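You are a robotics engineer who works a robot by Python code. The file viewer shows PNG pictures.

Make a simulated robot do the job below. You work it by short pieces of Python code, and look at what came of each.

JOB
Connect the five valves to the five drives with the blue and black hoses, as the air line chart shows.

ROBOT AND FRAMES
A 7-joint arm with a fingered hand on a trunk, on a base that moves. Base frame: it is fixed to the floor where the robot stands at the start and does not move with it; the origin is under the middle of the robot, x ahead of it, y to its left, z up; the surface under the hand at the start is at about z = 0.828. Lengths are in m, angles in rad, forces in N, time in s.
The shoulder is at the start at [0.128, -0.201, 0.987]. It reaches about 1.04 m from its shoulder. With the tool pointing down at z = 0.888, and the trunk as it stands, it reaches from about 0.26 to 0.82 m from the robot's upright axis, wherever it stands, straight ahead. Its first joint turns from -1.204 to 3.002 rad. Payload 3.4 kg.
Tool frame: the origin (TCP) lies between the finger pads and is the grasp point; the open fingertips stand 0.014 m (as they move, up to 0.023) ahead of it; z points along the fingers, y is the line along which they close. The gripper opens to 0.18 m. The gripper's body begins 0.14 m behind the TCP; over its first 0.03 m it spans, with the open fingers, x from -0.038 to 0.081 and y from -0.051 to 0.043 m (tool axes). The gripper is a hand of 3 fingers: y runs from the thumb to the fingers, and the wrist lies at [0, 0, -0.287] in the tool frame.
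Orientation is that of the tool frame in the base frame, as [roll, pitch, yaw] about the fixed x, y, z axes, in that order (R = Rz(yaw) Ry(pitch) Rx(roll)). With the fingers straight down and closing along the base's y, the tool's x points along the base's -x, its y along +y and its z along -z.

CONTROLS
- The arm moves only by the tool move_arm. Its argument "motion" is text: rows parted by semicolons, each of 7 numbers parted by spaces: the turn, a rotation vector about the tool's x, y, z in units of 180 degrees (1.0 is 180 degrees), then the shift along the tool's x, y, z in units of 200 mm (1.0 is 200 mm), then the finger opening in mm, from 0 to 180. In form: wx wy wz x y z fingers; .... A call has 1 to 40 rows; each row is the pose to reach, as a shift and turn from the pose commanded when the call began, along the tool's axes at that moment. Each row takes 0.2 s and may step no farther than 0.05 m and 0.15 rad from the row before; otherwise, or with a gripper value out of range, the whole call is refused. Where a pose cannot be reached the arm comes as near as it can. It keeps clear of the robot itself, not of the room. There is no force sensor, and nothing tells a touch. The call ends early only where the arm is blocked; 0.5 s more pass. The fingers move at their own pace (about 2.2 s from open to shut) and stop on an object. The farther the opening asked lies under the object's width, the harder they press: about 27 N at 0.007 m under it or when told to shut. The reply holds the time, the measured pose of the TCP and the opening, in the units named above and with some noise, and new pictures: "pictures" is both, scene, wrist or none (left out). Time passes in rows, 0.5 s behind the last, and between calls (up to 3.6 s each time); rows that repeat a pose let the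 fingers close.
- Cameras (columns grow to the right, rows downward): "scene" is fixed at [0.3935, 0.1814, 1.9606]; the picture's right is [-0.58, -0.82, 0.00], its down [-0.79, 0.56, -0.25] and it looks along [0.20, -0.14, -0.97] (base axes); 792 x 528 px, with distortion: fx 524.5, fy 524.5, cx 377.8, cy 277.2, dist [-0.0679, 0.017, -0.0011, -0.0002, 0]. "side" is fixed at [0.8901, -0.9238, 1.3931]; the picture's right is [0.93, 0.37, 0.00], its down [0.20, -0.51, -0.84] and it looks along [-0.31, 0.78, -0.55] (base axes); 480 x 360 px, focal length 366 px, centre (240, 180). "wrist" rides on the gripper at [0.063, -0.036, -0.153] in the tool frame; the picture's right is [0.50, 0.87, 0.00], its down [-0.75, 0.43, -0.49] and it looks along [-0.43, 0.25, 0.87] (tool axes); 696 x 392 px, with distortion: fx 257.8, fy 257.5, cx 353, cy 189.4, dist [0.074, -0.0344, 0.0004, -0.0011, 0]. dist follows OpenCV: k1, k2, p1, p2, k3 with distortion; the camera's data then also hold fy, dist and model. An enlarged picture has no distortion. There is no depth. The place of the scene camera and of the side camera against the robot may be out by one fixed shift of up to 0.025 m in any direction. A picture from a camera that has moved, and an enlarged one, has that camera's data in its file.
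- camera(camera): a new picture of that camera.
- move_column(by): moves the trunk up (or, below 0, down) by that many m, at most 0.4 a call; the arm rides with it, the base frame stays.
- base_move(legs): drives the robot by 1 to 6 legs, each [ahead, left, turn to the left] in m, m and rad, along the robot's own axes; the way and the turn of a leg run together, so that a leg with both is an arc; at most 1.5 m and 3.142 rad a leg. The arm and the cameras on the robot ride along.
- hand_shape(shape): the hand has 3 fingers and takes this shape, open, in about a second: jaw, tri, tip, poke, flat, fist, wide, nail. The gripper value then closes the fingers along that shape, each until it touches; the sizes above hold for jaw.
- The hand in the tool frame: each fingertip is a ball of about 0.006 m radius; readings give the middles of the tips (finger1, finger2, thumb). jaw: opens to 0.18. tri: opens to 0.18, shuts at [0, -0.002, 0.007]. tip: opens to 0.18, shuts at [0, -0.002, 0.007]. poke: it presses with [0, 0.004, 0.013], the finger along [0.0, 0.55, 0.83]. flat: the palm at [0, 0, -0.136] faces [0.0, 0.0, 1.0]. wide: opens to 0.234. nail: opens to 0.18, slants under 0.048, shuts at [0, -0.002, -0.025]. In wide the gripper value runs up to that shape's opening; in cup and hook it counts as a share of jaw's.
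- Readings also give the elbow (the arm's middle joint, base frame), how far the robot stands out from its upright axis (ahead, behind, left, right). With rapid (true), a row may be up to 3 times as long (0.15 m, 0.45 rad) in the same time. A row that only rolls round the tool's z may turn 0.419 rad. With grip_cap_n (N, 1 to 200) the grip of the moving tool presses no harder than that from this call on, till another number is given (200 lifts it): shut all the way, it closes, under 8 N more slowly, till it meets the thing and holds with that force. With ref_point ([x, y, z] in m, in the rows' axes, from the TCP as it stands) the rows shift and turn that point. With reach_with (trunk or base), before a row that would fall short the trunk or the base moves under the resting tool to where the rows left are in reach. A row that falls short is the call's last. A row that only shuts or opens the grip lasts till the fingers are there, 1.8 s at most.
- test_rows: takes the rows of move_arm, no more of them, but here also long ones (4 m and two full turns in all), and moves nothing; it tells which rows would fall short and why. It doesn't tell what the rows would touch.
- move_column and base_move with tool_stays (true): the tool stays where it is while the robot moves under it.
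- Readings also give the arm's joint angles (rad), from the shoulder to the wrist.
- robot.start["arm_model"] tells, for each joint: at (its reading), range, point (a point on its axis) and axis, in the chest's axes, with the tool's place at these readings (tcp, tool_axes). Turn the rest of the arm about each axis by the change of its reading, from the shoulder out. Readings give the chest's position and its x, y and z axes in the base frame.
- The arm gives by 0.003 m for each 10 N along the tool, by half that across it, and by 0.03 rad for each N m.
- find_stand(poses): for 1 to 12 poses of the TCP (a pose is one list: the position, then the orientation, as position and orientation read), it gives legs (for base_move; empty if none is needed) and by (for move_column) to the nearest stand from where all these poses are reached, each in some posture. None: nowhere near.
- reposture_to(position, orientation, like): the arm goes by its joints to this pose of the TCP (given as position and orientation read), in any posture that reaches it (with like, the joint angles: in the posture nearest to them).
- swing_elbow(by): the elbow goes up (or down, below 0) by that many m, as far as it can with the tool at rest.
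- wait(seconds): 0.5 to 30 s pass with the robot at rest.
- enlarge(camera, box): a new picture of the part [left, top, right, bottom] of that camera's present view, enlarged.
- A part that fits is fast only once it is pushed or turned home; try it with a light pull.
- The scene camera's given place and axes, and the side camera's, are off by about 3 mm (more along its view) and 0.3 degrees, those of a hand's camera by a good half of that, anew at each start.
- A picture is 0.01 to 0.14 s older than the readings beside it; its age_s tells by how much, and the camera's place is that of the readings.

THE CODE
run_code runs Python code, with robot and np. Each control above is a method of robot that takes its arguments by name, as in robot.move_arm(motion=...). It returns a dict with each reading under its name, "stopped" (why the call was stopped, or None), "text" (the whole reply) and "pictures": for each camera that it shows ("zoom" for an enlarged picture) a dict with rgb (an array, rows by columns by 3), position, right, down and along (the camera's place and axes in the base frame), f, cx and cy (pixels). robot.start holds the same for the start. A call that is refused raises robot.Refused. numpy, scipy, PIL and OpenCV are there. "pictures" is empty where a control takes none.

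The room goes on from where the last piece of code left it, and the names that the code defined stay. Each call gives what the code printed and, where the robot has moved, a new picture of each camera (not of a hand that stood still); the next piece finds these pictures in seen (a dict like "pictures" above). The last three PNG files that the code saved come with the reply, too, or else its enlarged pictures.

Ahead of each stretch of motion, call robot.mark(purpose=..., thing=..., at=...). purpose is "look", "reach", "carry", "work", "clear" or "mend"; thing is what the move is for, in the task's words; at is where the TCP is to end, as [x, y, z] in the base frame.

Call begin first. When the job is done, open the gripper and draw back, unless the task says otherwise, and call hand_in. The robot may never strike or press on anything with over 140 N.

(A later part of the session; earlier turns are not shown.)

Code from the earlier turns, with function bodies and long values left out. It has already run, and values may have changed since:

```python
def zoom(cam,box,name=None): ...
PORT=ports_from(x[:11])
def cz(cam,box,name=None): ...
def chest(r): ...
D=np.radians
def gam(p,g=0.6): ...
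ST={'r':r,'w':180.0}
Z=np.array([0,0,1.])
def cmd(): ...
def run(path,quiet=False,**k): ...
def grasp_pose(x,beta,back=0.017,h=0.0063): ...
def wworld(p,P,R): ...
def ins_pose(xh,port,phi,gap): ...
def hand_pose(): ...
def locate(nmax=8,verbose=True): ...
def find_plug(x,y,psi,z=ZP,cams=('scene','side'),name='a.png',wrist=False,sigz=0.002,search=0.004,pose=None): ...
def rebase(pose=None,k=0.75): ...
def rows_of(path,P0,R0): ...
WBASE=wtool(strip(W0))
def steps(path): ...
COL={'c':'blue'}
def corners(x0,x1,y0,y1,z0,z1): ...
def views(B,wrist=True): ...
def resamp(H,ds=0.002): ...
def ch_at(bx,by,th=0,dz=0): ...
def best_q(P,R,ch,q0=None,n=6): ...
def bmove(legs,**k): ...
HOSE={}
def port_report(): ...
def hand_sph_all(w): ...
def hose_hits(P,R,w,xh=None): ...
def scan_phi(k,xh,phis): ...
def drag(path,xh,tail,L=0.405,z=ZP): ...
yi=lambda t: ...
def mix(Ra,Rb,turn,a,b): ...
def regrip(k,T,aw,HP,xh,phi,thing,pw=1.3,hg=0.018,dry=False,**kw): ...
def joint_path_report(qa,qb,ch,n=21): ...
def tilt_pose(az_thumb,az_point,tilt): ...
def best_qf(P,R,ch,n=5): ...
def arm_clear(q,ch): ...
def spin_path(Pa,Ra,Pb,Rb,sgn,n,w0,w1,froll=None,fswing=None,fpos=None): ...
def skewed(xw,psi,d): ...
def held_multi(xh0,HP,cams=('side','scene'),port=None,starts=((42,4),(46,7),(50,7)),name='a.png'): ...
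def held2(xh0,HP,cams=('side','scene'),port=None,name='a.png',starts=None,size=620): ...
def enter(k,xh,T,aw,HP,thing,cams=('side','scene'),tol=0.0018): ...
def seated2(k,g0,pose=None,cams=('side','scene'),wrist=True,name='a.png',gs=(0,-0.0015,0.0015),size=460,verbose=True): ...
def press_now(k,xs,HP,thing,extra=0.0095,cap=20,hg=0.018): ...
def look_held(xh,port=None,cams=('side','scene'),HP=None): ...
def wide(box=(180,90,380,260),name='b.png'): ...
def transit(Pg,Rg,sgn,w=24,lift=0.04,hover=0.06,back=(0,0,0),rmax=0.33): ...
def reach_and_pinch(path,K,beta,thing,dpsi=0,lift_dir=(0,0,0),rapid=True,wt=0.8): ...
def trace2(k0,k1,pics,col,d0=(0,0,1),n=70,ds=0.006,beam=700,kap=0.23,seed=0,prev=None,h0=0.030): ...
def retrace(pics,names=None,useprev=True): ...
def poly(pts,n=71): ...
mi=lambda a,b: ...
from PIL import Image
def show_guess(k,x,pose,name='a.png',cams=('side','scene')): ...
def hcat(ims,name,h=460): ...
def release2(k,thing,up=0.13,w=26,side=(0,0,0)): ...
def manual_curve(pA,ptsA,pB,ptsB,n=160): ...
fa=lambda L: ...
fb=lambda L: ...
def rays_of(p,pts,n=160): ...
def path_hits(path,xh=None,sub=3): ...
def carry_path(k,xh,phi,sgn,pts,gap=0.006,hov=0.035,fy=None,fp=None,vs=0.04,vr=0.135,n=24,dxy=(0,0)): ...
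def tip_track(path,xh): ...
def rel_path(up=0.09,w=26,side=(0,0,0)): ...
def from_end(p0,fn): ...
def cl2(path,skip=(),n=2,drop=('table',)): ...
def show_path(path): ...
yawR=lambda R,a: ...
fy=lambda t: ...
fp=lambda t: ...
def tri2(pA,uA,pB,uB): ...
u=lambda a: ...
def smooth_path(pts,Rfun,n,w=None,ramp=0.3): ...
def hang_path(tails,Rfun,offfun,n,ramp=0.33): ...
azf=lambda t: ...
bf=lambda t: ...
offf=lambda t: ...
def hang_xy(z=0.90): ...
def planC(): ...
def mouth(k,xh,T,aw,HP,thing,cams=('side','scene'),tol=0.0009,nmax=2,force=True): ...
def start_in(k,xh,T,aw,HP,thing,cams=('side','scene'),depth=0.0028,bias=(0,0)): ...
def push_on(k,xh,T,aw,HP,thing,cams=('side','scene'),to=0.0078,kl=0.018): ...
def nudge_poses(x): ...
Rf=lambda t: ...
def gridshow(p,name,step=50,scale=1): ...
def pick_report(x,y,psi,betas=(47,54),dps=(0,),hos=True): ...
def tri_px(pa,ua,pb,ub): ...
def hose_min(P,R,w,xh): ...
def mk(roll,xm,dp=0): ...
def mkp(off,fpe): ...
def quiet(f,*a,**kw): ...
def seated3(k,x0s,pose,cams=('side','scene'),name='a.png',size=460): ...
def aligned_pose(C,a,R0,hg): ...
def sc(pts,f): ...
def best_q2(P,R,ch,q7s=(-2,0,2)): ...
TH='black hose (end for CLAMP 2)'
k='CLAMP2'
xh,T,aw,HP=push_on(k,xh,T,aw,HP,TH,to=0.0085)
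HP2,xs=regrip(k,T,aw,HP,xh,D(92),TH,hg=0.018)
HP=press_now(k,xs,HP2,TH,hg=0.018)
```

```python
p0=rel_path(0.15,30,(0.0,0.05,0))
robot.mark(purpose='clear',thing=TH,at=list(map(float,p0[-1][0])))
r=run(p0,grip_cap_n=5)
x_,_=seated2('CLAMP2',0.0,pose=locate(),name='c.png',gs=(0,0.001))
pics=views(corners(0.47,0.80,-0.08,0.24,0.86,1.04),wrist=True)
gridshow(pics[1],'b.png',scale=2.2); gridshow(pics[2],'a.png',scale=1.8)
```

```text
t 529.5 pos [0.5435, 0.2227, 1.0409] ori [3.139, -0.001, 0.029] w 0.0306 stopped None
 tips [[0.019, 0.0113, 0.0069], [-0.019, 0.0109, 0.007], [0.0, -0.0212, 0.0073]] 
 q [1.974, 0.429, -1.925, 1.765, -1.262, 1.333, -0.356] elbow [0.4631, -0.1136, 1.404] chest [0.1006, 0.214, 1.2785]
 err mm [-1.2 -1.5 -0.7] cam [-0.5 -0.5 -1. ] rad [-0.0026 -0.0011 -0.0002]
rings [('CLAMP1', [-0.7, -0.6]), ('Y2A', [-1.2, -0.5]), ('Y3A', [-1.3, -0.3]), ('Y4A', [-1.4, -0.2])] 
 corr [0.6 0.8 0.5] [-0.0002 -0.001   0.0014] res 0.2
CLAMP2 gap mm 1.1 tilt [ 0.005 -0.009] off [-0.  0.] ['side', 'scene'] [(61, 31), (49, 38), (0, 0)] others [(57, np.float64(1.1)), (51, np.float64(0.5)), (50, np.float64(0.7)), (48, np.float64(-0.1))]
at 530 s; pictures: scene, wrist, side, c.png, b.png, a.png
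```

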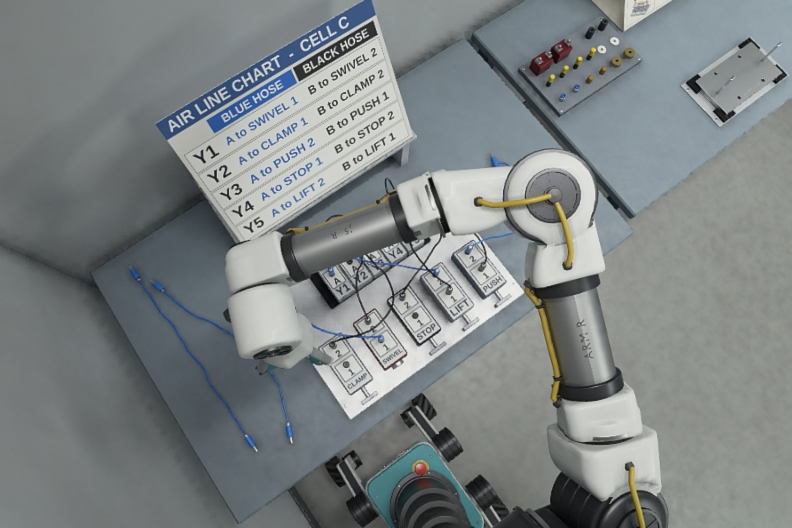

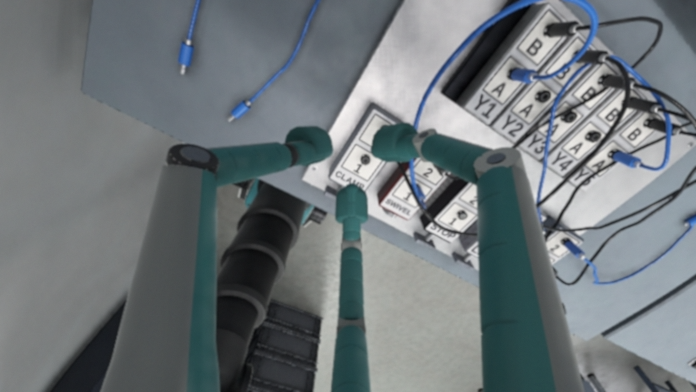

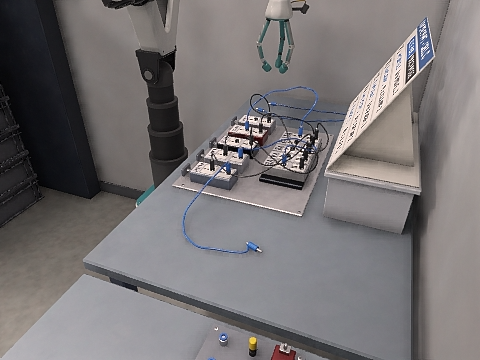

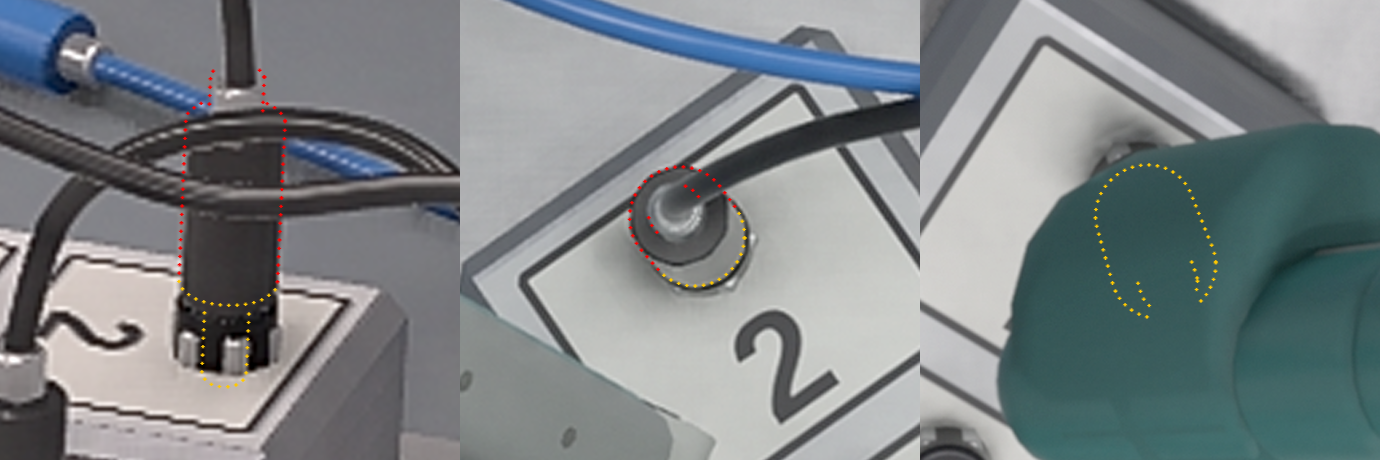

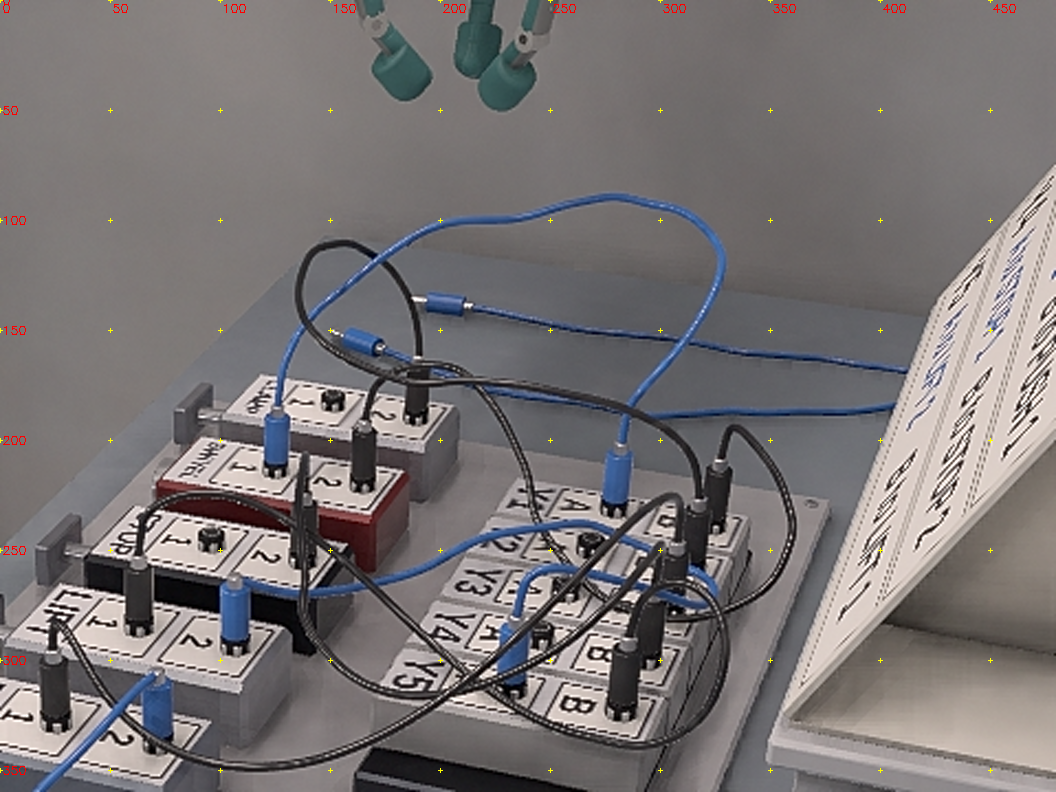

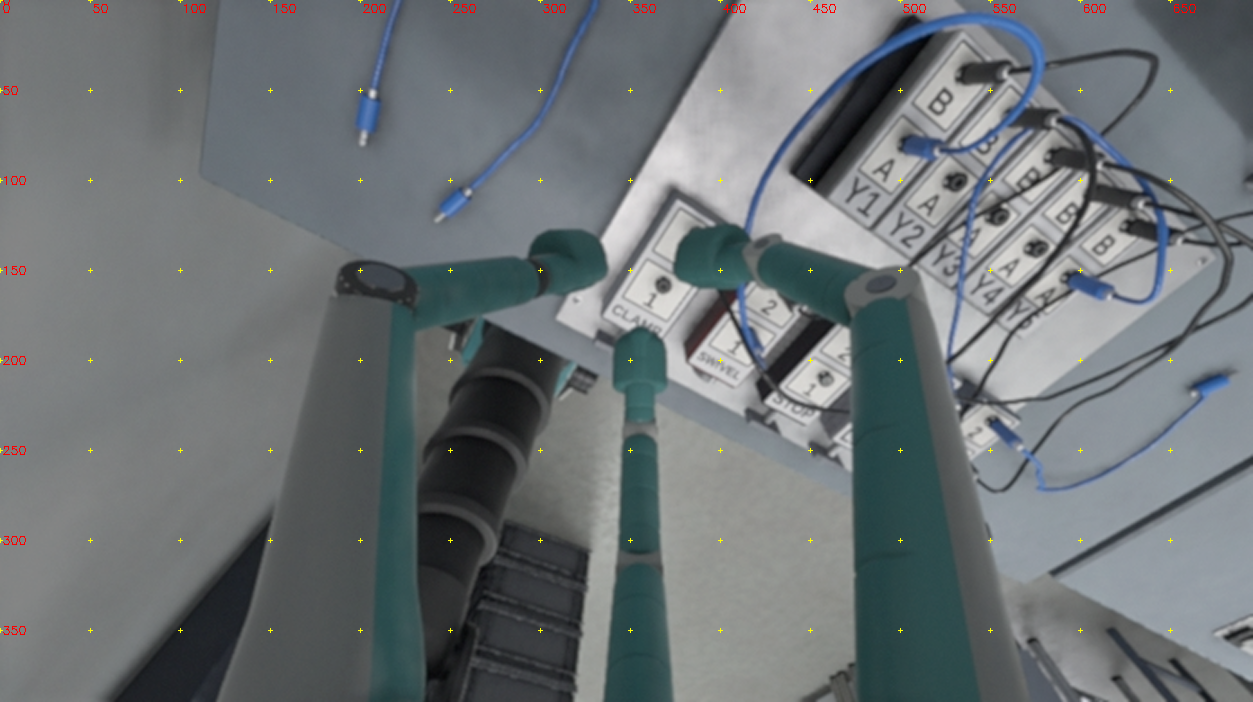

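```python
COL['c']='blue'
A_=sc([(690,240),(712,265),(735,315),(762,372),(795,402),(850,411),(905,395),(948,362),(1000,312),(1050,252),(1085,195),(1088,155),(1062,122)],1/1.8)
B2=sc([(417,358),(415,320),(395,280),(350,244),(315,255),(299,295),(320,335),(370,368),(430,382),(520,386),(600,400),(665,425),(695,470),(698,503)],1/2.2)
HOSE['k5']=manual_curve(pics[2],A_,pics[1],B2); print(np.round(resamp(HOSE['k5'],0.03),3))
KQf=find_plug(0.887,0.421,D(6),cams=('scene',),sigz=1e-4,name='a.png')
KQn=find_plug(0.456,0.349,D(160),cams=('scene',),sigz=1e-4,name='b.png')
ch=chest(ST['r'])
Pg,Rg=grasp_pose([KQf[0],KQf[1],KQf[3]],D(47)); m,q=best_q2(Pg,Rg,ch); print(cl2([(Pg,Rg,24)],n=3),round(float(m),2),np.round(q,2))
xh0=np.array([0.001,0.005,0.0066,D(45),0,0.015])
for kk,phs in (('STOP1',[90,105,120,135,150,165,180,200]),('CLAMP1',[105,120,135,150,165,180,200])):
    print(kk); scan_phi(kk,xh0,phs)
```

```text
mean miss mm 0.5416735318942549 len 0.4204722955427812
[[0.543 0.179 0.897]
 [0.543 0.166 0.924]
 [0.535 0.151 0.95 ]
 [0.523 0.132 0.969]
 [0.512 0.105 0.974]
 [0.516 0.076 0.978]
 [0.525 0.048 0.972]
 [0.543 0.026 0.966]
 [0.57  0.014 0.96 ]
 [0.6   0.013 0.958]
 [0.63  0.018 0.959]
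 [0.659 0.024 0.958]
 [0.687 0.031 0.952]
 [0.709 0.042 0.935]
 [0.72  0.041 0.91 ]]
plug [0.8855 0.4204 0.8265] psi 10.1 pitch -0.0 [(93, 41)]
plug [0.456  0.3479 0.8265] psi 157.9 pitch -0.0 [(108, 73)]
[('chart', 110), ('stand', 111), ('wall', 115)] 0.18 [ 1.34 -0.22 -1.76  0.55 -2.2   0.75  0.97]
STOP1
90 [('SWIVEL1', -13), ('STOP2', 7)] slant {'p': (-3, 'thm'), 'k5': (0, 'f1p')} hover {'p': (-6, 'thm'), 'k5': (-8, 'f1m')} upright {} q 0.25
105 [('SWIVEL1', 10), ('STOP2', 11)] slant {'p': (-2, 'body'), 'k5': (-9, 'f1p')} hover {'k5': (-6, 'f1m')} upright {'k3': (0, 'f1m')} q 0.27
120 [('SWIVEL', 17), ('STOP2', 17)] slant {'k5': (3, 'f1p')} hover {'k5': (-6, 'f1p')} upright {'k3': (4, 'f1m')} q 0.28
135 [('SWIVEL', 20), ('STOP2', 23)] slant {} hover {} upright {'k5': (-3, 'f1p')} q 0.23
150 [('STOP2', 26), ('SWIVEL', 28)] slant {} hover {} upright {'k5': (-6, 'f1p')} q 0.06
165 [('STOP2', 30), ('board', 38)] slant {} hover {} upright {'k5': (-5, 'f1p')} q -1.82
180 [('STOP2', 34), ('board', 38)] slant {} hover {} upright {'k5': (-8, 'f1p')} q -3.29
200 [('STOP2', 29), ('LIFT', 36)] slant {} hover {} upright {} q 0.01
CLAMP1
105 [('CLAMP2', 11), ('board', 38)] slant {} hover {} upright {'p': (-2, 'f1p'), 'k5': (-6, 'f1m')} q 0.26
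120 [('CLAMP2', 17), ('board', 38)] slant {} hover {} upright {'p': (-7, 'f1p'), 'k5': (-4, 'f1m')} q 0.27
135 [('CLAMP2', 23), ('board', 38)] slant {} hover {} upright {} q 0.3
150 [('CLAMP2', 26), ('board', 38)] slant {} hover {} upright {'p': (3, 'f2m')} q 0.33
165 [('CLAMP2', 30), ('board', 38)] slant {} hover {} upright {'p': (-8, 'f2m'), 'k5': (-5, 'f2p')} q 0.24
180 [('CLAMP2', 34), ('board', 38)] slant {} hover {} upright {'p': (1, 'f2m'), 'k5': (-4, 'f2p')} q 0.09
200 [('CLAMP2', 29), ('SWIVEL', 36)] slant {} hover {} upright {'k5': (3, 'f2m')} q -1.58
at 530 s; pictures: a.png, b.png
```

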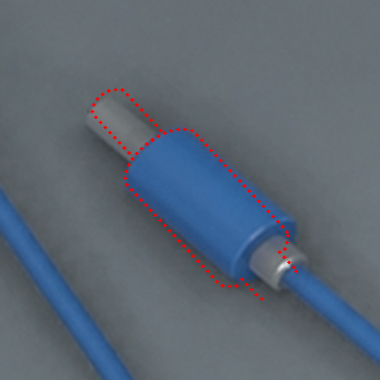

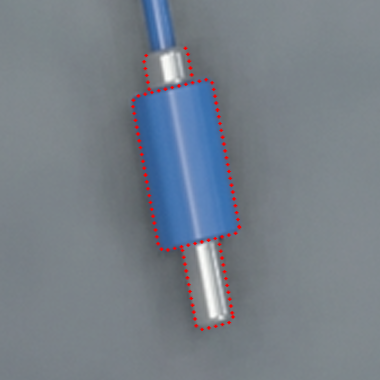

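```python
KQf=find_plug(0.8848,0.4197,D(16),cams=('scene',),sigz=1e-4,name='a.png',search=0.0015)
rebase(k=0.85)
TH='blue hose (end for STOP 1)'
Pg,Rg=grasp_pose([KQf[0],KQf[1],KQf[3]],D(47))
p1=transit(Pg,Rg,+1,lift=0.02,hover=0.05)
print(len(p1),cl2(p1,n=3)); path_hits(p1); print(robot.test_rows(motion=rows_of(p1+[(Pg-Z*0.002,Rg,24)],*cmd()))['text'][:200])
```

```text
plug [0.8855 0.4197 0.8265] psi 16.1 pitch -0.0 [(94, 86)]
roll 1.32 steps [0.0409 0.1493 0.0739]
15 [('stand', 96), ('chart', 98), ('wall', 127)]
hose hits: []
every row is in reach
fingertips at the last pose, as now bent (base frame): [[0.882, 0.401, 0.822], [0.872, 0.438, 0.822], [0.9, 0.426, 0.843]]
at 530 s; pictures: scene, wrist, side, a.png
```

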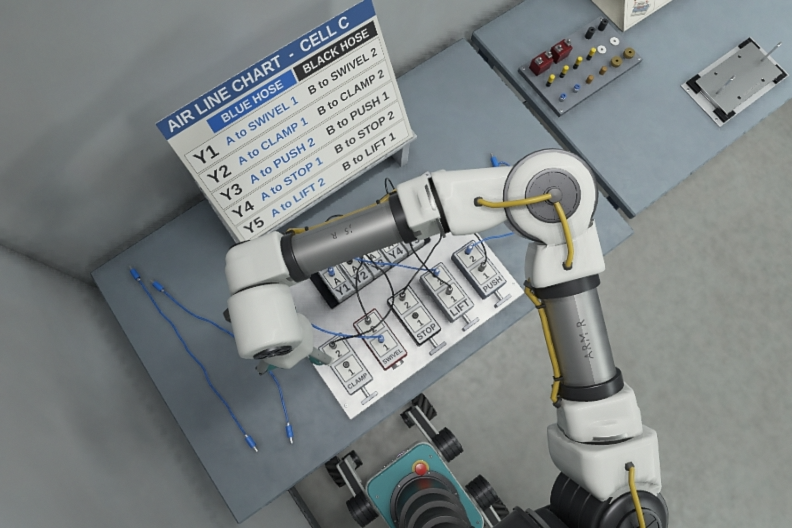

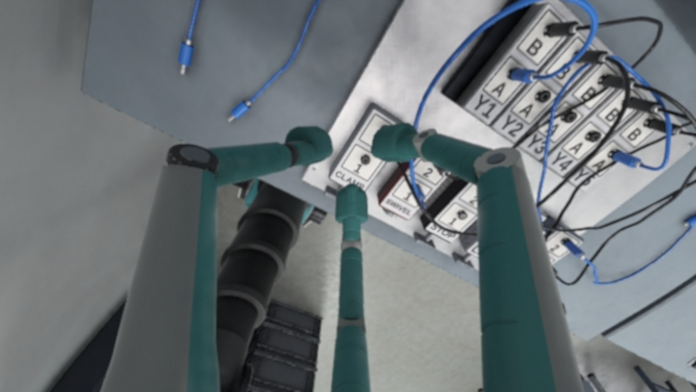

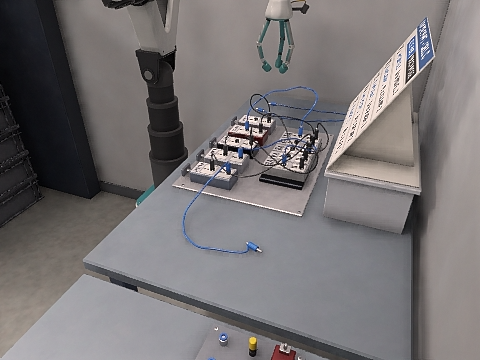

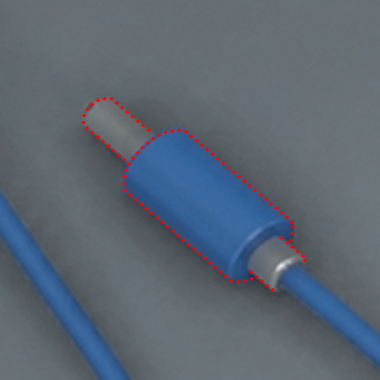

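```python
ST['bad']=False
res=reach_and_pinch(p1,KQf,D(47),TH,lift_dir=(-0.006,-0.004,0))
if res:
    HP=res[3]; xh,T,aw,_=held2(res[0],HP,starts=8,size=460); print(xh)
```

```text
t 533.0 pos [0.8685, 0.4176, 0.8538] ori [-2.396, 0.004, -1.282] w 0.0219 stopped None
 tips [[0.0163, 0.0086, 0.0085], [-0.0162, 0.009, 0.0081], [-0.0005, -0.0186, 0.0085]] 
 q [1.522, -0.155, -2.108, 0.764, -1.922, 0.625, 1.056] elbow [0.4932, 0.1066, 1.2364] chest [0.1042, 0.2161, 1.2793]
 err mm [-1.   2.5 -1.5] cam [0.1 2.  0. ] rad [0.0025 0.0058 0.0074]
plug [0.8829 0.4201 0.8266] psi 16.1 pitch -0.0 [(74, 60)]
wrist - fixed [-2.6428  0.3266] 0.003291594624535795
t 534.7 pos [0.8808, 0.4185, 0.8356] ori [-2.39, -0.003, -1.292] w 0.0144 stopped None
 tips [[0.0115, 0.0049, 0.0075], [-0.0117, 0.0049, 0.0075], [0.0008, -0.0139, 0.0068]] 
 q [1.452, -0.199, -2.094, 0.625, -1.899, 0.597, 0.969] elbow [0.4849, 0.1222, 1.2131] chest [0.1037, 0.2162, 1.2793]
 err mm [ 0.6 -0.6  1. ] cam [1.4 2.  1.4] rad [-0.0026 -0.0019 -0.0027]
span 0.0232
t 536.7 pos [0.8744, 0.4143, 0.8626] ori [-2.39, -0.003, -1.294] w 0.0116 stopped None
 tips [[0.01, 0.004, 0.0071], [-0.01, 0.0038, 0.0066], [-0.0001, -0.0082, 0.0054]] 
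 q [1.529, -0.157, -2.101, 0.757, -1.922, 0.639, 1.051] elbow [0.4943, 0.1085, 1.2403] chest [0.1041, 0.2161, 1.2793]
 err mm [ 0.2 -0.8  1.5] cam [ 1.3 -0.2  1.4] rad [-0.0026 -0.0019 -0.0047]
in hand M [1.4 5.3 7.3] beta 44.9 side -1.5 back 14.3 shift [-0.3 -0.6 -0.1] ['side', 'scene'] [(32, 25), (54, 9), (20, 1)] 
 tip [0.9029 0.4215 0.8529] axis [ 0.9541  0.2973 -0.0363]
20 [1.7 4.6 6.9] beta 44.4 side -1.8 back 13.6 [ 0.2 -0.5  0.2] [(33, 29), (55, 10), (20, 1)] [0.9027 0.4211 0.8533] [ 0.952  0.302 -0.043]
15 [0.8 6.6 8. ] beta 47.3 side -0.4 back 15.5 [-0.4  0.3  0.1] [(29, 24), (52, 10), (20, 1)] [0.9033 0.4218 0.8522] [0.96  0.281 0.006]
15 [1.4 5.3 7.3] beta 44.8 side -1.5 back 14.3 [-0.6 -0.2  0.1] [(32, 26), (49, 7), (21, 2)] [0.9027 0.4217 0.8526] [ 0.954  0.298 -0.038]
[ 0.0017  0.0046  0.0069  0.7758 -0.0308  0.0136]
at 537 s; pictures: scene, wrist, side, c.png, a.png
```

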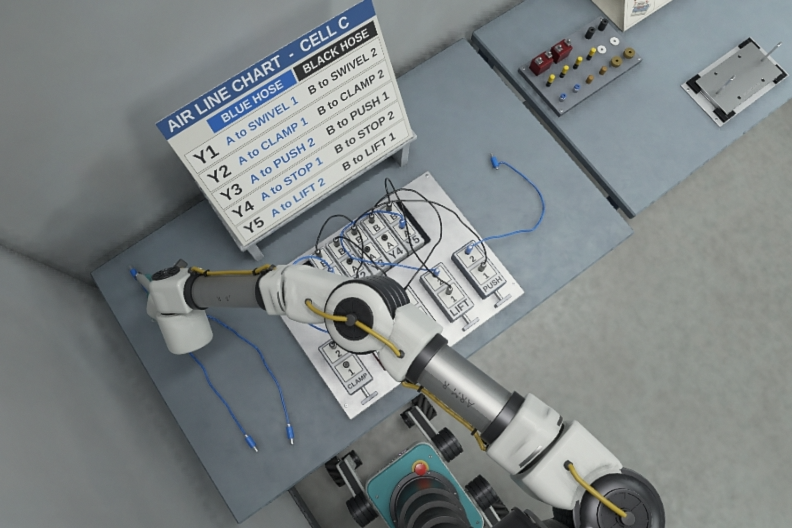

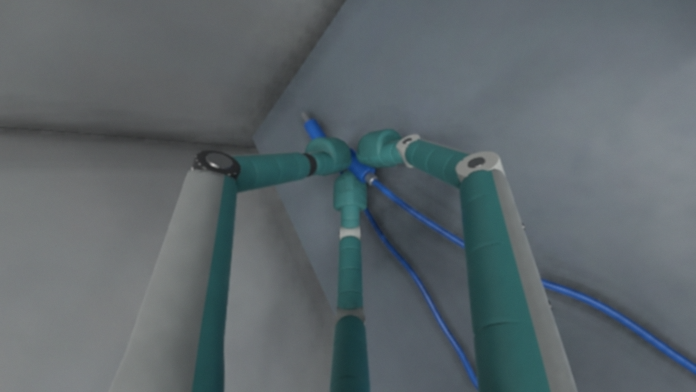

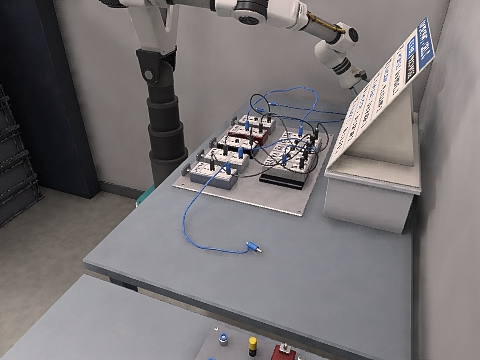

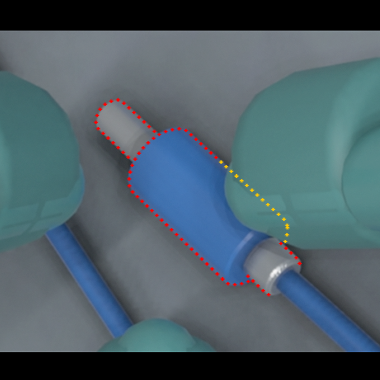

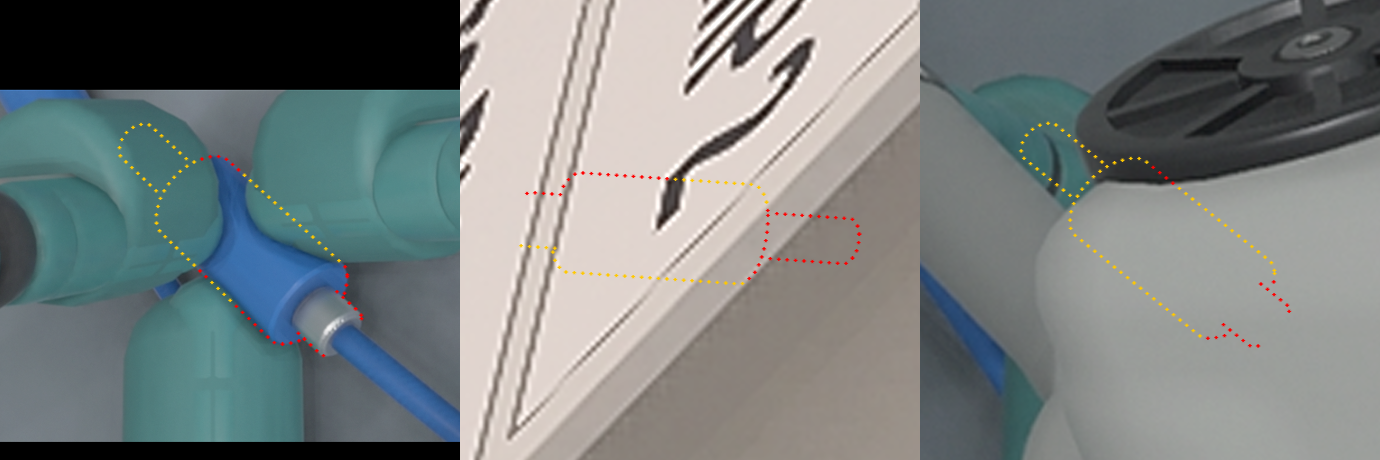

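```python
xh=np.array([0.0014,0.0051,0.0071,D(44.7),-0.028,0.0142])
k='STOP1'; phi=D(135)
Pi,Ri=ins_pose(xh,PORT[k],phi,0.006); print(Pi)
def mkq(x1):
    return quiet(carry_path,k,xh,phi,+1,[(0.85,0.40,0.91),(0.72,0.36,1.01),(0.57,0.32,1.05),(x1+0.005,0.25,1.045),(x1-0.005,0.14,1.01),(x1+0.003,0.05,0.975),Pi+np.array([-0.012,0.006,0.042])],gap=0.006,hov=0.016,fy=lambda t:np.clip((t-0.06)/0.62,0,1),fp=lambda t:np.interp(t,[0,0.1,0.6,0.8,0.97,1],[0,0,0.4,0.55,1,1]),n=40,vs=0.042,vr=0.14)[0]
for x1 in (0.455,):
    path=mkq(x1)
    print(len(path),steps(path).max(0),cl2(path,skip=(k,),n=4)); path_hits(path,xh); print(robot.test_rows(motion=rows_of(path,*cmd()))['text'][:250])
show_path(path); print(drag(path,xh,(0.472,0.341),L=0.375))
```

```text
[0.4908 0.0018 0.905 ]
27 [0.0401 0.14   0.14  ] [('STOP', 25), ('STOP2', 29), ('SWIVEL', 38), ('SWIVEL1', 52)]
hose hits: []
every row is in reach
fingertips at the last pose, as now bent (base frame): [[0.502, 0.004, 0.903], [0.489, -0.01, 0.902], [0.488, 0.004, 0.895]]
0 [0.866 0.41  0.879] az 16 tilt 43 9.0
1 [0.849 0.4   0.909] az 20 tilt 43 9.0
2 [0.828 0.391 0.935] az 26 tilt 42 9.0
3 [0.806 0.384 0.956] az 34 tilt 39 9.0
4 [0.781 0.377 0.975] az 41 tilt 37 9.0
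5 [0.754 0.369 0.992] az 49 tilt 34 9.0
6 [0.728 0.362 1.006] az 56 tilt 31 9.0
7 [0.7   0.355 1.018] az 63 tilt 29 9.0
8 [0.671 0.348 1.029] az 71 tilt 26 9.0
9 [0.642 0.341 1.038] az 78 tilt 23 9.0
10 [0.611 0.333 1.045] az 86 tilt 21 9.0
11 [0.582 0.324 1.049] az 93 tilt 18 9.0
12 [0.553 0.313 1.05 ] az 101 tilt 15 9.0
13 [0.52  0.298 1.049] az 108 tilt 13 9.0
14 [0.49  0.281 1.048] az 116 tilt 10 9.0
15 [0.47  0.263 1.046] az 123 tilt 7 9.0
16 [0.459 0.239 1.042] az 130 tilt 5 9.0
17 [0.454 0.208 1.034] az 135 tilt 2 9.0
18 [0.451 0.171 1.021] az 136 tilt 1 9.0
19 [0.451 0.133 1.008] az 136 tilt 5 9.0
20 [0.452 0.102 0.997] az 136 tilt 12 9.0
21 [0.454 0.077 0.987] az 136 tilt 19 9.0
22 [0.459 0.052 0.976] az 136 tilt 27 9.0
23 [0.467 0.028 0.962] az 136 tilt 35 9.0
24 [0.479 0.011 0.944] az 137 tilt 42 9.0
25 [0.489 0.003 0.918] az 137 tilt 44 9.0
26 [0.491 0.002 0.905] az 137 tilt 45 9
(array([0.4789, 0.3422]), np.float64(-170.10201996126727))
at 537 s; pictures: scene, wrist, side
```

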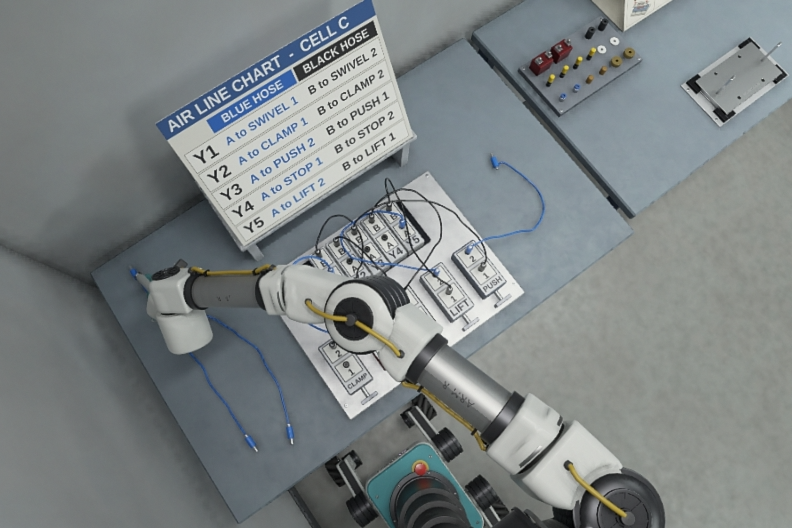

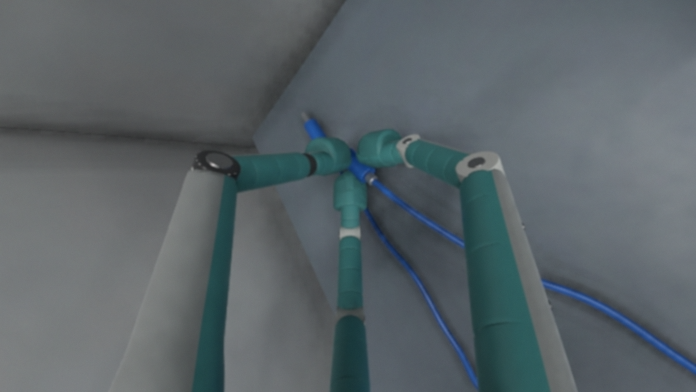

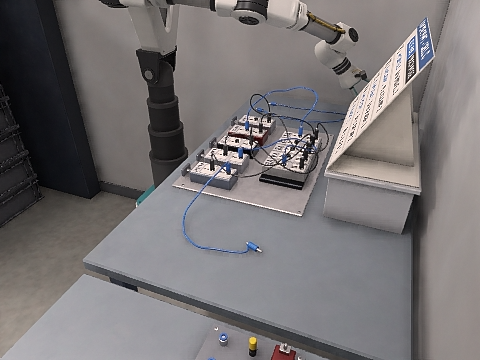

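```python
x1=0.445
path=quiet(carry_path,k,xh,phi,+1,[(0.85,0.40,0.91),(0.72,0.36,1.01),(0.57,0.325,1.05),(x1+0.005,0.26,1.05),(x1-0.005,0.14,1.015),(x1+0.005,0.05,0.975),Pi+np.array([-0.012,0.006,0.042])],gap=0.006,hov=0.016,fy=lambda t:np.interp(t,[0,0.06,0.58,0.8,0.96,1],[0,0,0.78,0.8,1,1]),fp=lambda t:np.interp(t,[0,0.1,0.6,0.8,0.97,1],[0,0,0.4,0.55,1,1]),n=40,vs=0.042,vr=0.14)[0]
print(len(path),cl2(path,skip=(k,),n=4)); path_hits(path,xh); t_=robot.test_rows(motion=rows_of(path,*cmd()))['text']; print(t_[:100])
i0=int(np.argmin([abs(p[0][1]-0.2) for p in path]))+1; print(i0,path[i0-1][0])
if t_.startswith('every row'):
    robot.mark(purpose='carry',thing=TH,at=list(map(float,Pi)))
    r=run(path[:i0]); rest=path[i0:]
    Image.fromarray(gam(cz('side',[190,20,370,155]),0.8)).resize((960,720),Image.BICUBIC).save('b.png')
```

```text
26 [('STOP', 25), ('STOP2', 29), ('SWIVEL', 38), ('SWIVEL1', 52)]
hose hits: []
every row is in reach
fingertips at the last pose, as now bent (base frame): [[0.502, 0.004, 0.903],
16 [0.4446 0.2182 1.0409]
t 540.6 pos [0.4444, 0.2191, 1.0422] ori [-3.1, -0.014, 0.362] w 0.011 stopped None
 tips [[0.01, 0.004, 0.0071], [-0.01, 0.0038, 0.0066], [0.0001, -0.0069, 0.0058]] 
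 q [2.0, 0.499, -1.887, 2.07, -1.297, 1.269, -0.445] elbow [0.4506, -0.1346, 1.4167] chest [0.1021, 0.2145, 1.2821]
 err mm [-0.2  0.9  1.3] cam [0.9 0.6 1.1] rad [-0.0011 -0.0016 -0.0026]
at 541 s; pictures: scene, wrist, side, b.png
```

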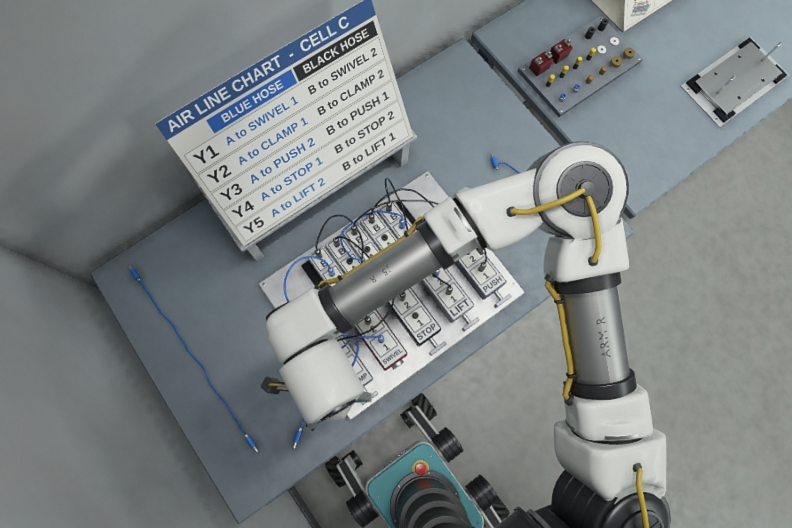

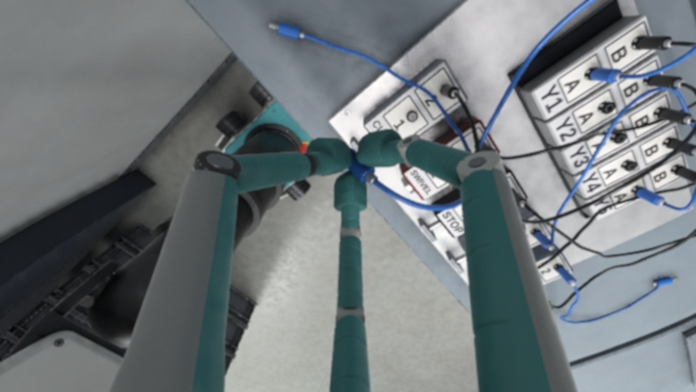

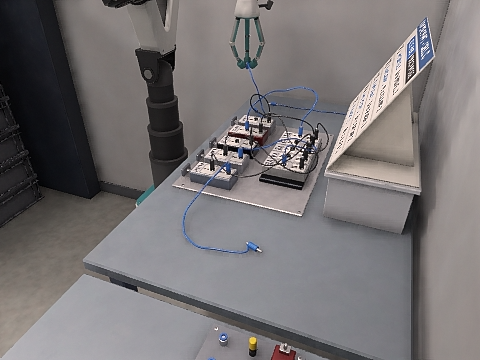

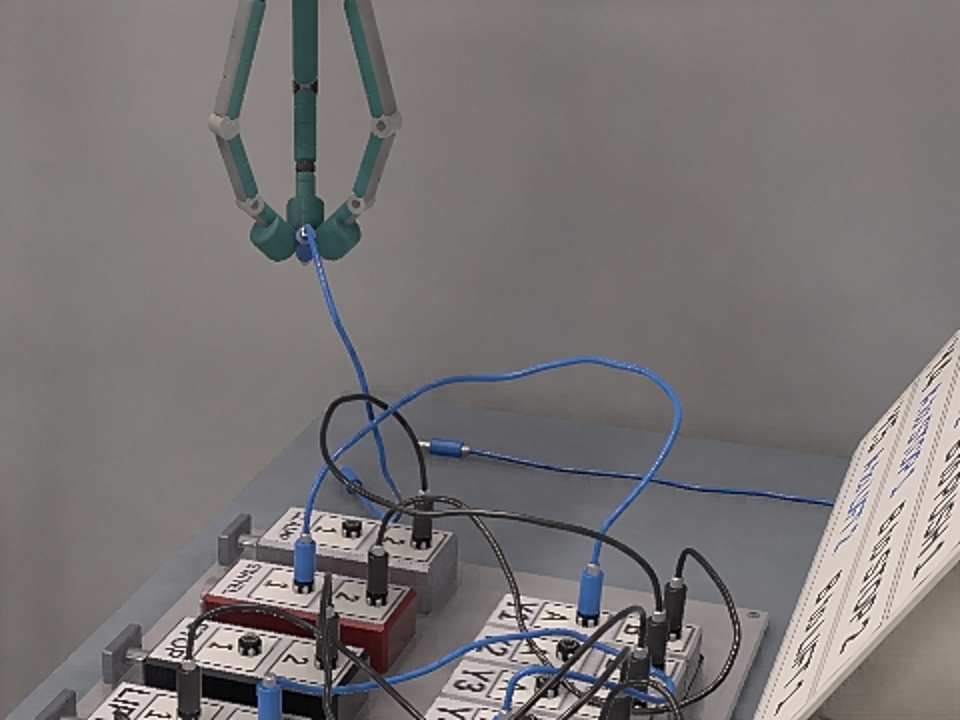

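```python
P,R=hand_pose(); pw=wworld(zoom('wrist',[250,10,550,225]),P,R); pa=cz('side',[190,20,370,155])
Image.fromarray(gam(pw,0.8)).resize((1392,784),Image.BICUBIC).save('a.png')
pwb=wworld(WBASE,P,R)
Qc=manual_curve(pwb,[(374,181),(400,198),(430,208),(458,203),(470,180),(468,150),(450,115),(425,90),(385,68),(345,50),(305,36)],pa,sc([(306,232),(316,245),(330,295),(352,345),(368,400),(378,450),(390,490),(398,515),(380,515),(358,492)],0.5),n=120)
print(np.round(resamp(Qc,0.03),3))
```

```text
mean miss mm 0.4992099234769398 len 0.4161381786312033
[[0.453 0.201 1.044]
 [0.466 0.174 1.049]
 [0.483 0.153 1.038]
 [0.497 0.141 1.015]
 [0.51  0.141 0.988]
 [0.519 0.14  0.959]
 [0.526 0.142 0.93 ]
 [0.529 0.155 0.903]
 [0.528 0.175 0.882]
 [0.52  0.201 0.868]
 [0.509 0.226 0.856]
 [0.496 0.25  0.844]
 [0.482 0.274 0.833]
 [0.466 0.299 0.826]]
at 541 s; pictures: a.png
```

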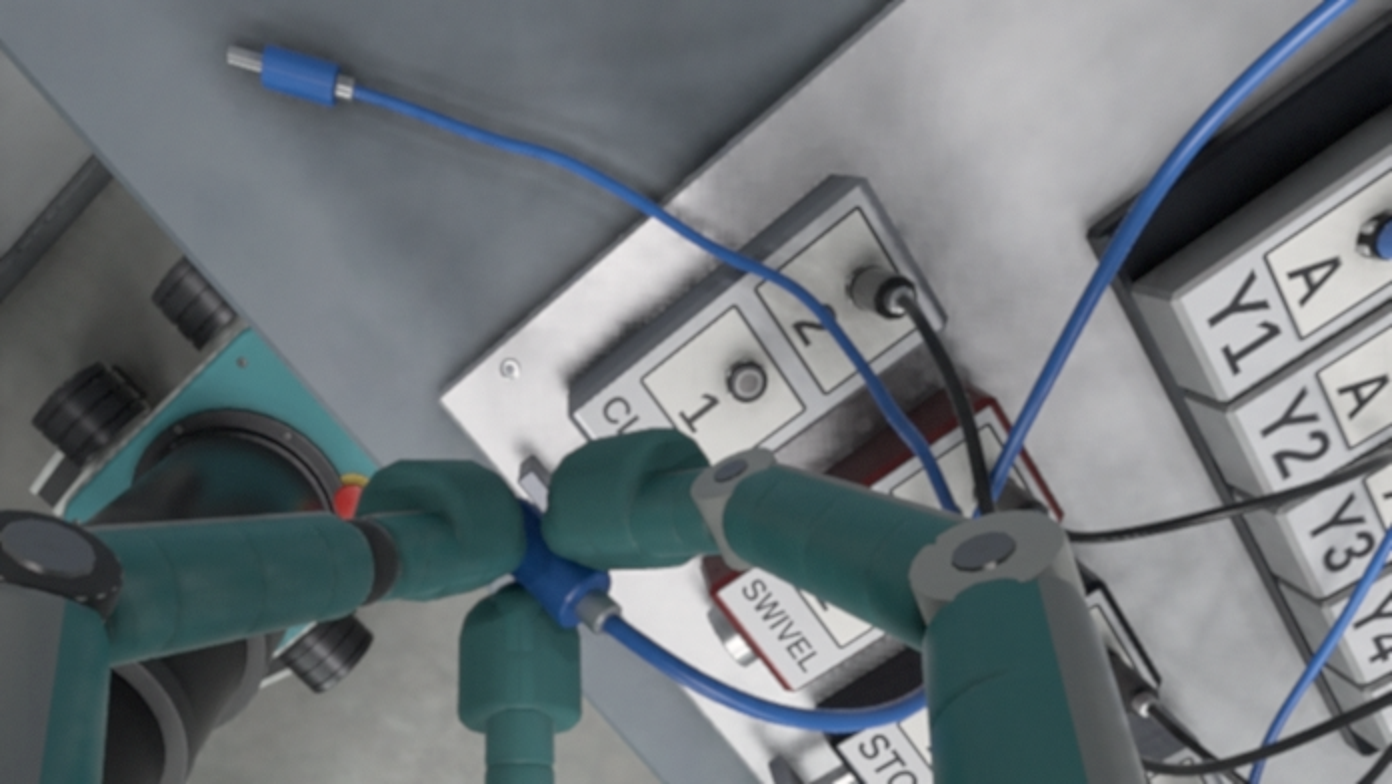

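```python
Rc=cmd()[1]
def mkq(x1,z1):
    return quiet(carry_path,k,xh,phi,+1,[(x1+0.003,0.18,z1+0.04),(x1,0.11,z1+0.005),(x1+0.012,0.04,z1-0.005),Pi+np.array([-0.022,0.006,0.036])],gap=0.006,hov=0.014,fy=lambda t:np.interp(t,[0,0.55,0.92,1],[0,0,1,1]),fp=lambda t:np.interp(t,[0,0.45,0.96,1],[0,0,1,1]),n=20,vs=0.035,vr=0.14)[0]
for x1,z1 in ((0.415,0.955),(0.425,0.955),(0.405,0.955)):
    path=mkq(x1,z1); print(x1,len(path),cl2(path,skip=(k,),n=3)); path_hits(path,xh); print(robot.test_rows(motion=rows_of(path,*cmd()))['text'][:160])
show_path(path)
```

```text
0.415 13 [('STOP', 25), ('STOP2', 29), ('SWIVEL', 38)]
hose hits: []
every row is in reach
fingertips at the last pose, as now bent (base frame): [[0.502, 0.004, 0.903], [0.488, -0.01, 0.902], [0.489, 0.003, 0.895]]
0.425 13 [('STOP', 25), ('STOP2', 29), ('SWIVEL', 38)]
hose hits: []
every row is in reach
fingertips at the last pose, as now bent (base frame): [[0.502, 0.004, 0.903], [0.488, -0.01, 0.902], [0.489, 0.003, 0.895]]
0.405 14 [('STOP', 25), ('STOP2', 29), ('SWIVEL', 38)]
hose hits: []
every row is in reach
fingertips at the last pose, as now bent (base frame): [[0.502, 0.004, 0.903], [0.488, -0.01, 0.902], [0.489, 0.003, 0.895]]
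0 [0.435 0.212 1.031] az 111 tilt 3 9.0
1 [0.419 0.196 1.012] az 111 tilt 3 9.0
2 [0.409 0.173 0.991] az 111 tilt 3 9.0
3 [0.406 0.145 0.975] az 111 tilt 2 9.0
4 [0.405 0.118 0.963] az 111 tilt 1 9.0
5 [0.407 0.092 0.957] az 112 tilt 5 9.0
6 [0.41  0.068 0.954] az 115 tilt 12 9.0
7 [0.415 0.049 0.951] az 119 tilt 18 9.0
8 [0.424 0.034 0.949] az 123 tilt 24 9.0
9 [0.44  0.022 0.946] az 128 tilt 30 9.0
10 [0.459 0.012 0.942] az 133 tilt 36 9.0
11 [0.477 0.006 0.932] az 136 tilt 42 9.0
12 [0.488 0.002 0.915] az 137 tilt 44 9.0
13 [0.491 0.002 0.905] az 137 tilt 45 9.0
at 541 s; pictures: scene, wrist, side
```

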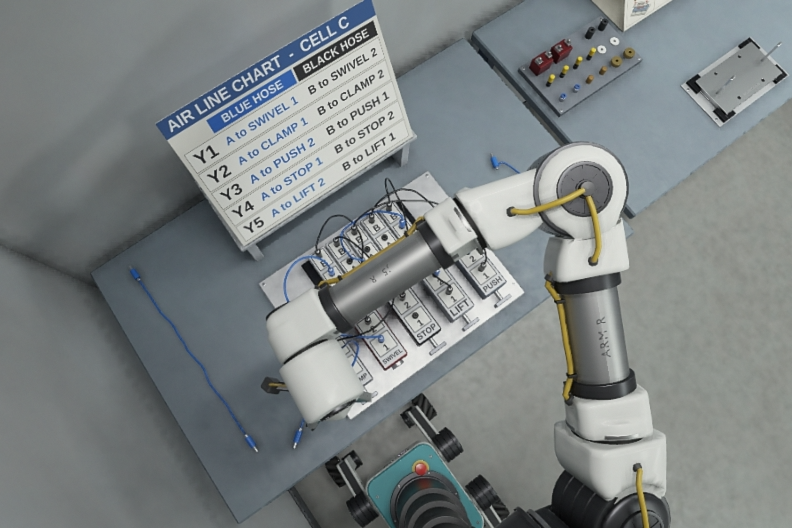

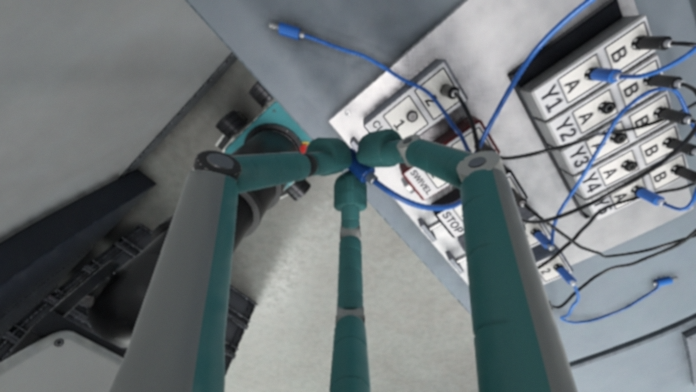

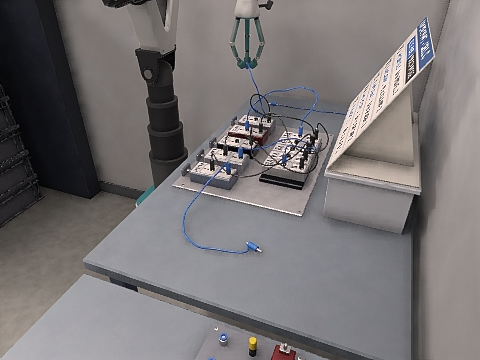

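```python
path=mkq(0.41,0.955)
robot.mark(purpose='carry',thing=TH,at=list(map(float,Pi)))
r=run(path)
HP=locate()
xh,T,aw,_=look_held(xh,k,HP=HP)
print(np.round(1000*(T-np.array(PORT[k])),2),aw)
Image.fromarray(gam(cz('side',[190,60,340,172]),0.8)).resize((960,720),Image.BICUBIC).save('b.png')
```

```text
t 544.0 pos [0.4888, 0.0033, 0.9055] ori [2.361, -0.029, 0.805] w 0.0083 stopped None
 tips [[0.0112, 0.0055, 0.008], [-0.0107, 0.0064, 0.0086], [-0.0013, -0.0109, 0.0072]] 
 q [1.869, 0.283, -2.375, 2.337, -2.14, 1.625, -0.211] elbow [0.4914, -0.0638, 1.3619] chest [0.1017, 0.2138, 1.2776]
 err mm [-2.   1.5  0.5] cam [-1.3  2.9 -0.1] rad [ 0.0004 -0.001  -0.0081]
rings [('Y4A', [1.0, -0.3])] 
 corr [-0.3 -0.2 -0.2] [ 0.0001  0.0003 -0.0003] res 0.1
in hand M [1.3 6.8 8.7] beta 39.3 side -2.3 back 14.1 shift [-1.  -0.1  1.9] ['side', 'scene'] [(50, 40), (75, 61), (37, 2)] 
 tip [ 0.499  -0.0058  0.8759] axis [ 0.0602 -0.074  -0.9954]
66 [1.3 7.3 8.4] beta 40.7 side -1.6 back 14.9 [-0.4 -1.3  1.1] [(50, 39), (68, 47), (38, 1)] [ 0.4985 -0.0046  0.8755] [ 0.05  -0.048 -0.998]
60 [1.9 6.  7.8] beta 37.9 side -2.7 back 13.4 [-0.3 -0.5 -0.1] [(52, 40), (69, 41), (40, 2)] [ 0.4984 -0.0042  0.8773] [ 0.073 -0.095 -0.993]
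57 [1.9 6.1 7.8] beta 38.4 side -2.5 back 13.6 [-0.3 -0.5 -0. ] [(52, 38), (70, 41), (39, 2)] [ 0.4983 -0.0041  0.8771] [ 0.068 -0.087 -0.994]
[ 0.41 -1.48  5.13] [ 0.0502 -0.0481 -0.9976]
at 544 s; pictures: scene, wrist, side, a.png, b.png
```

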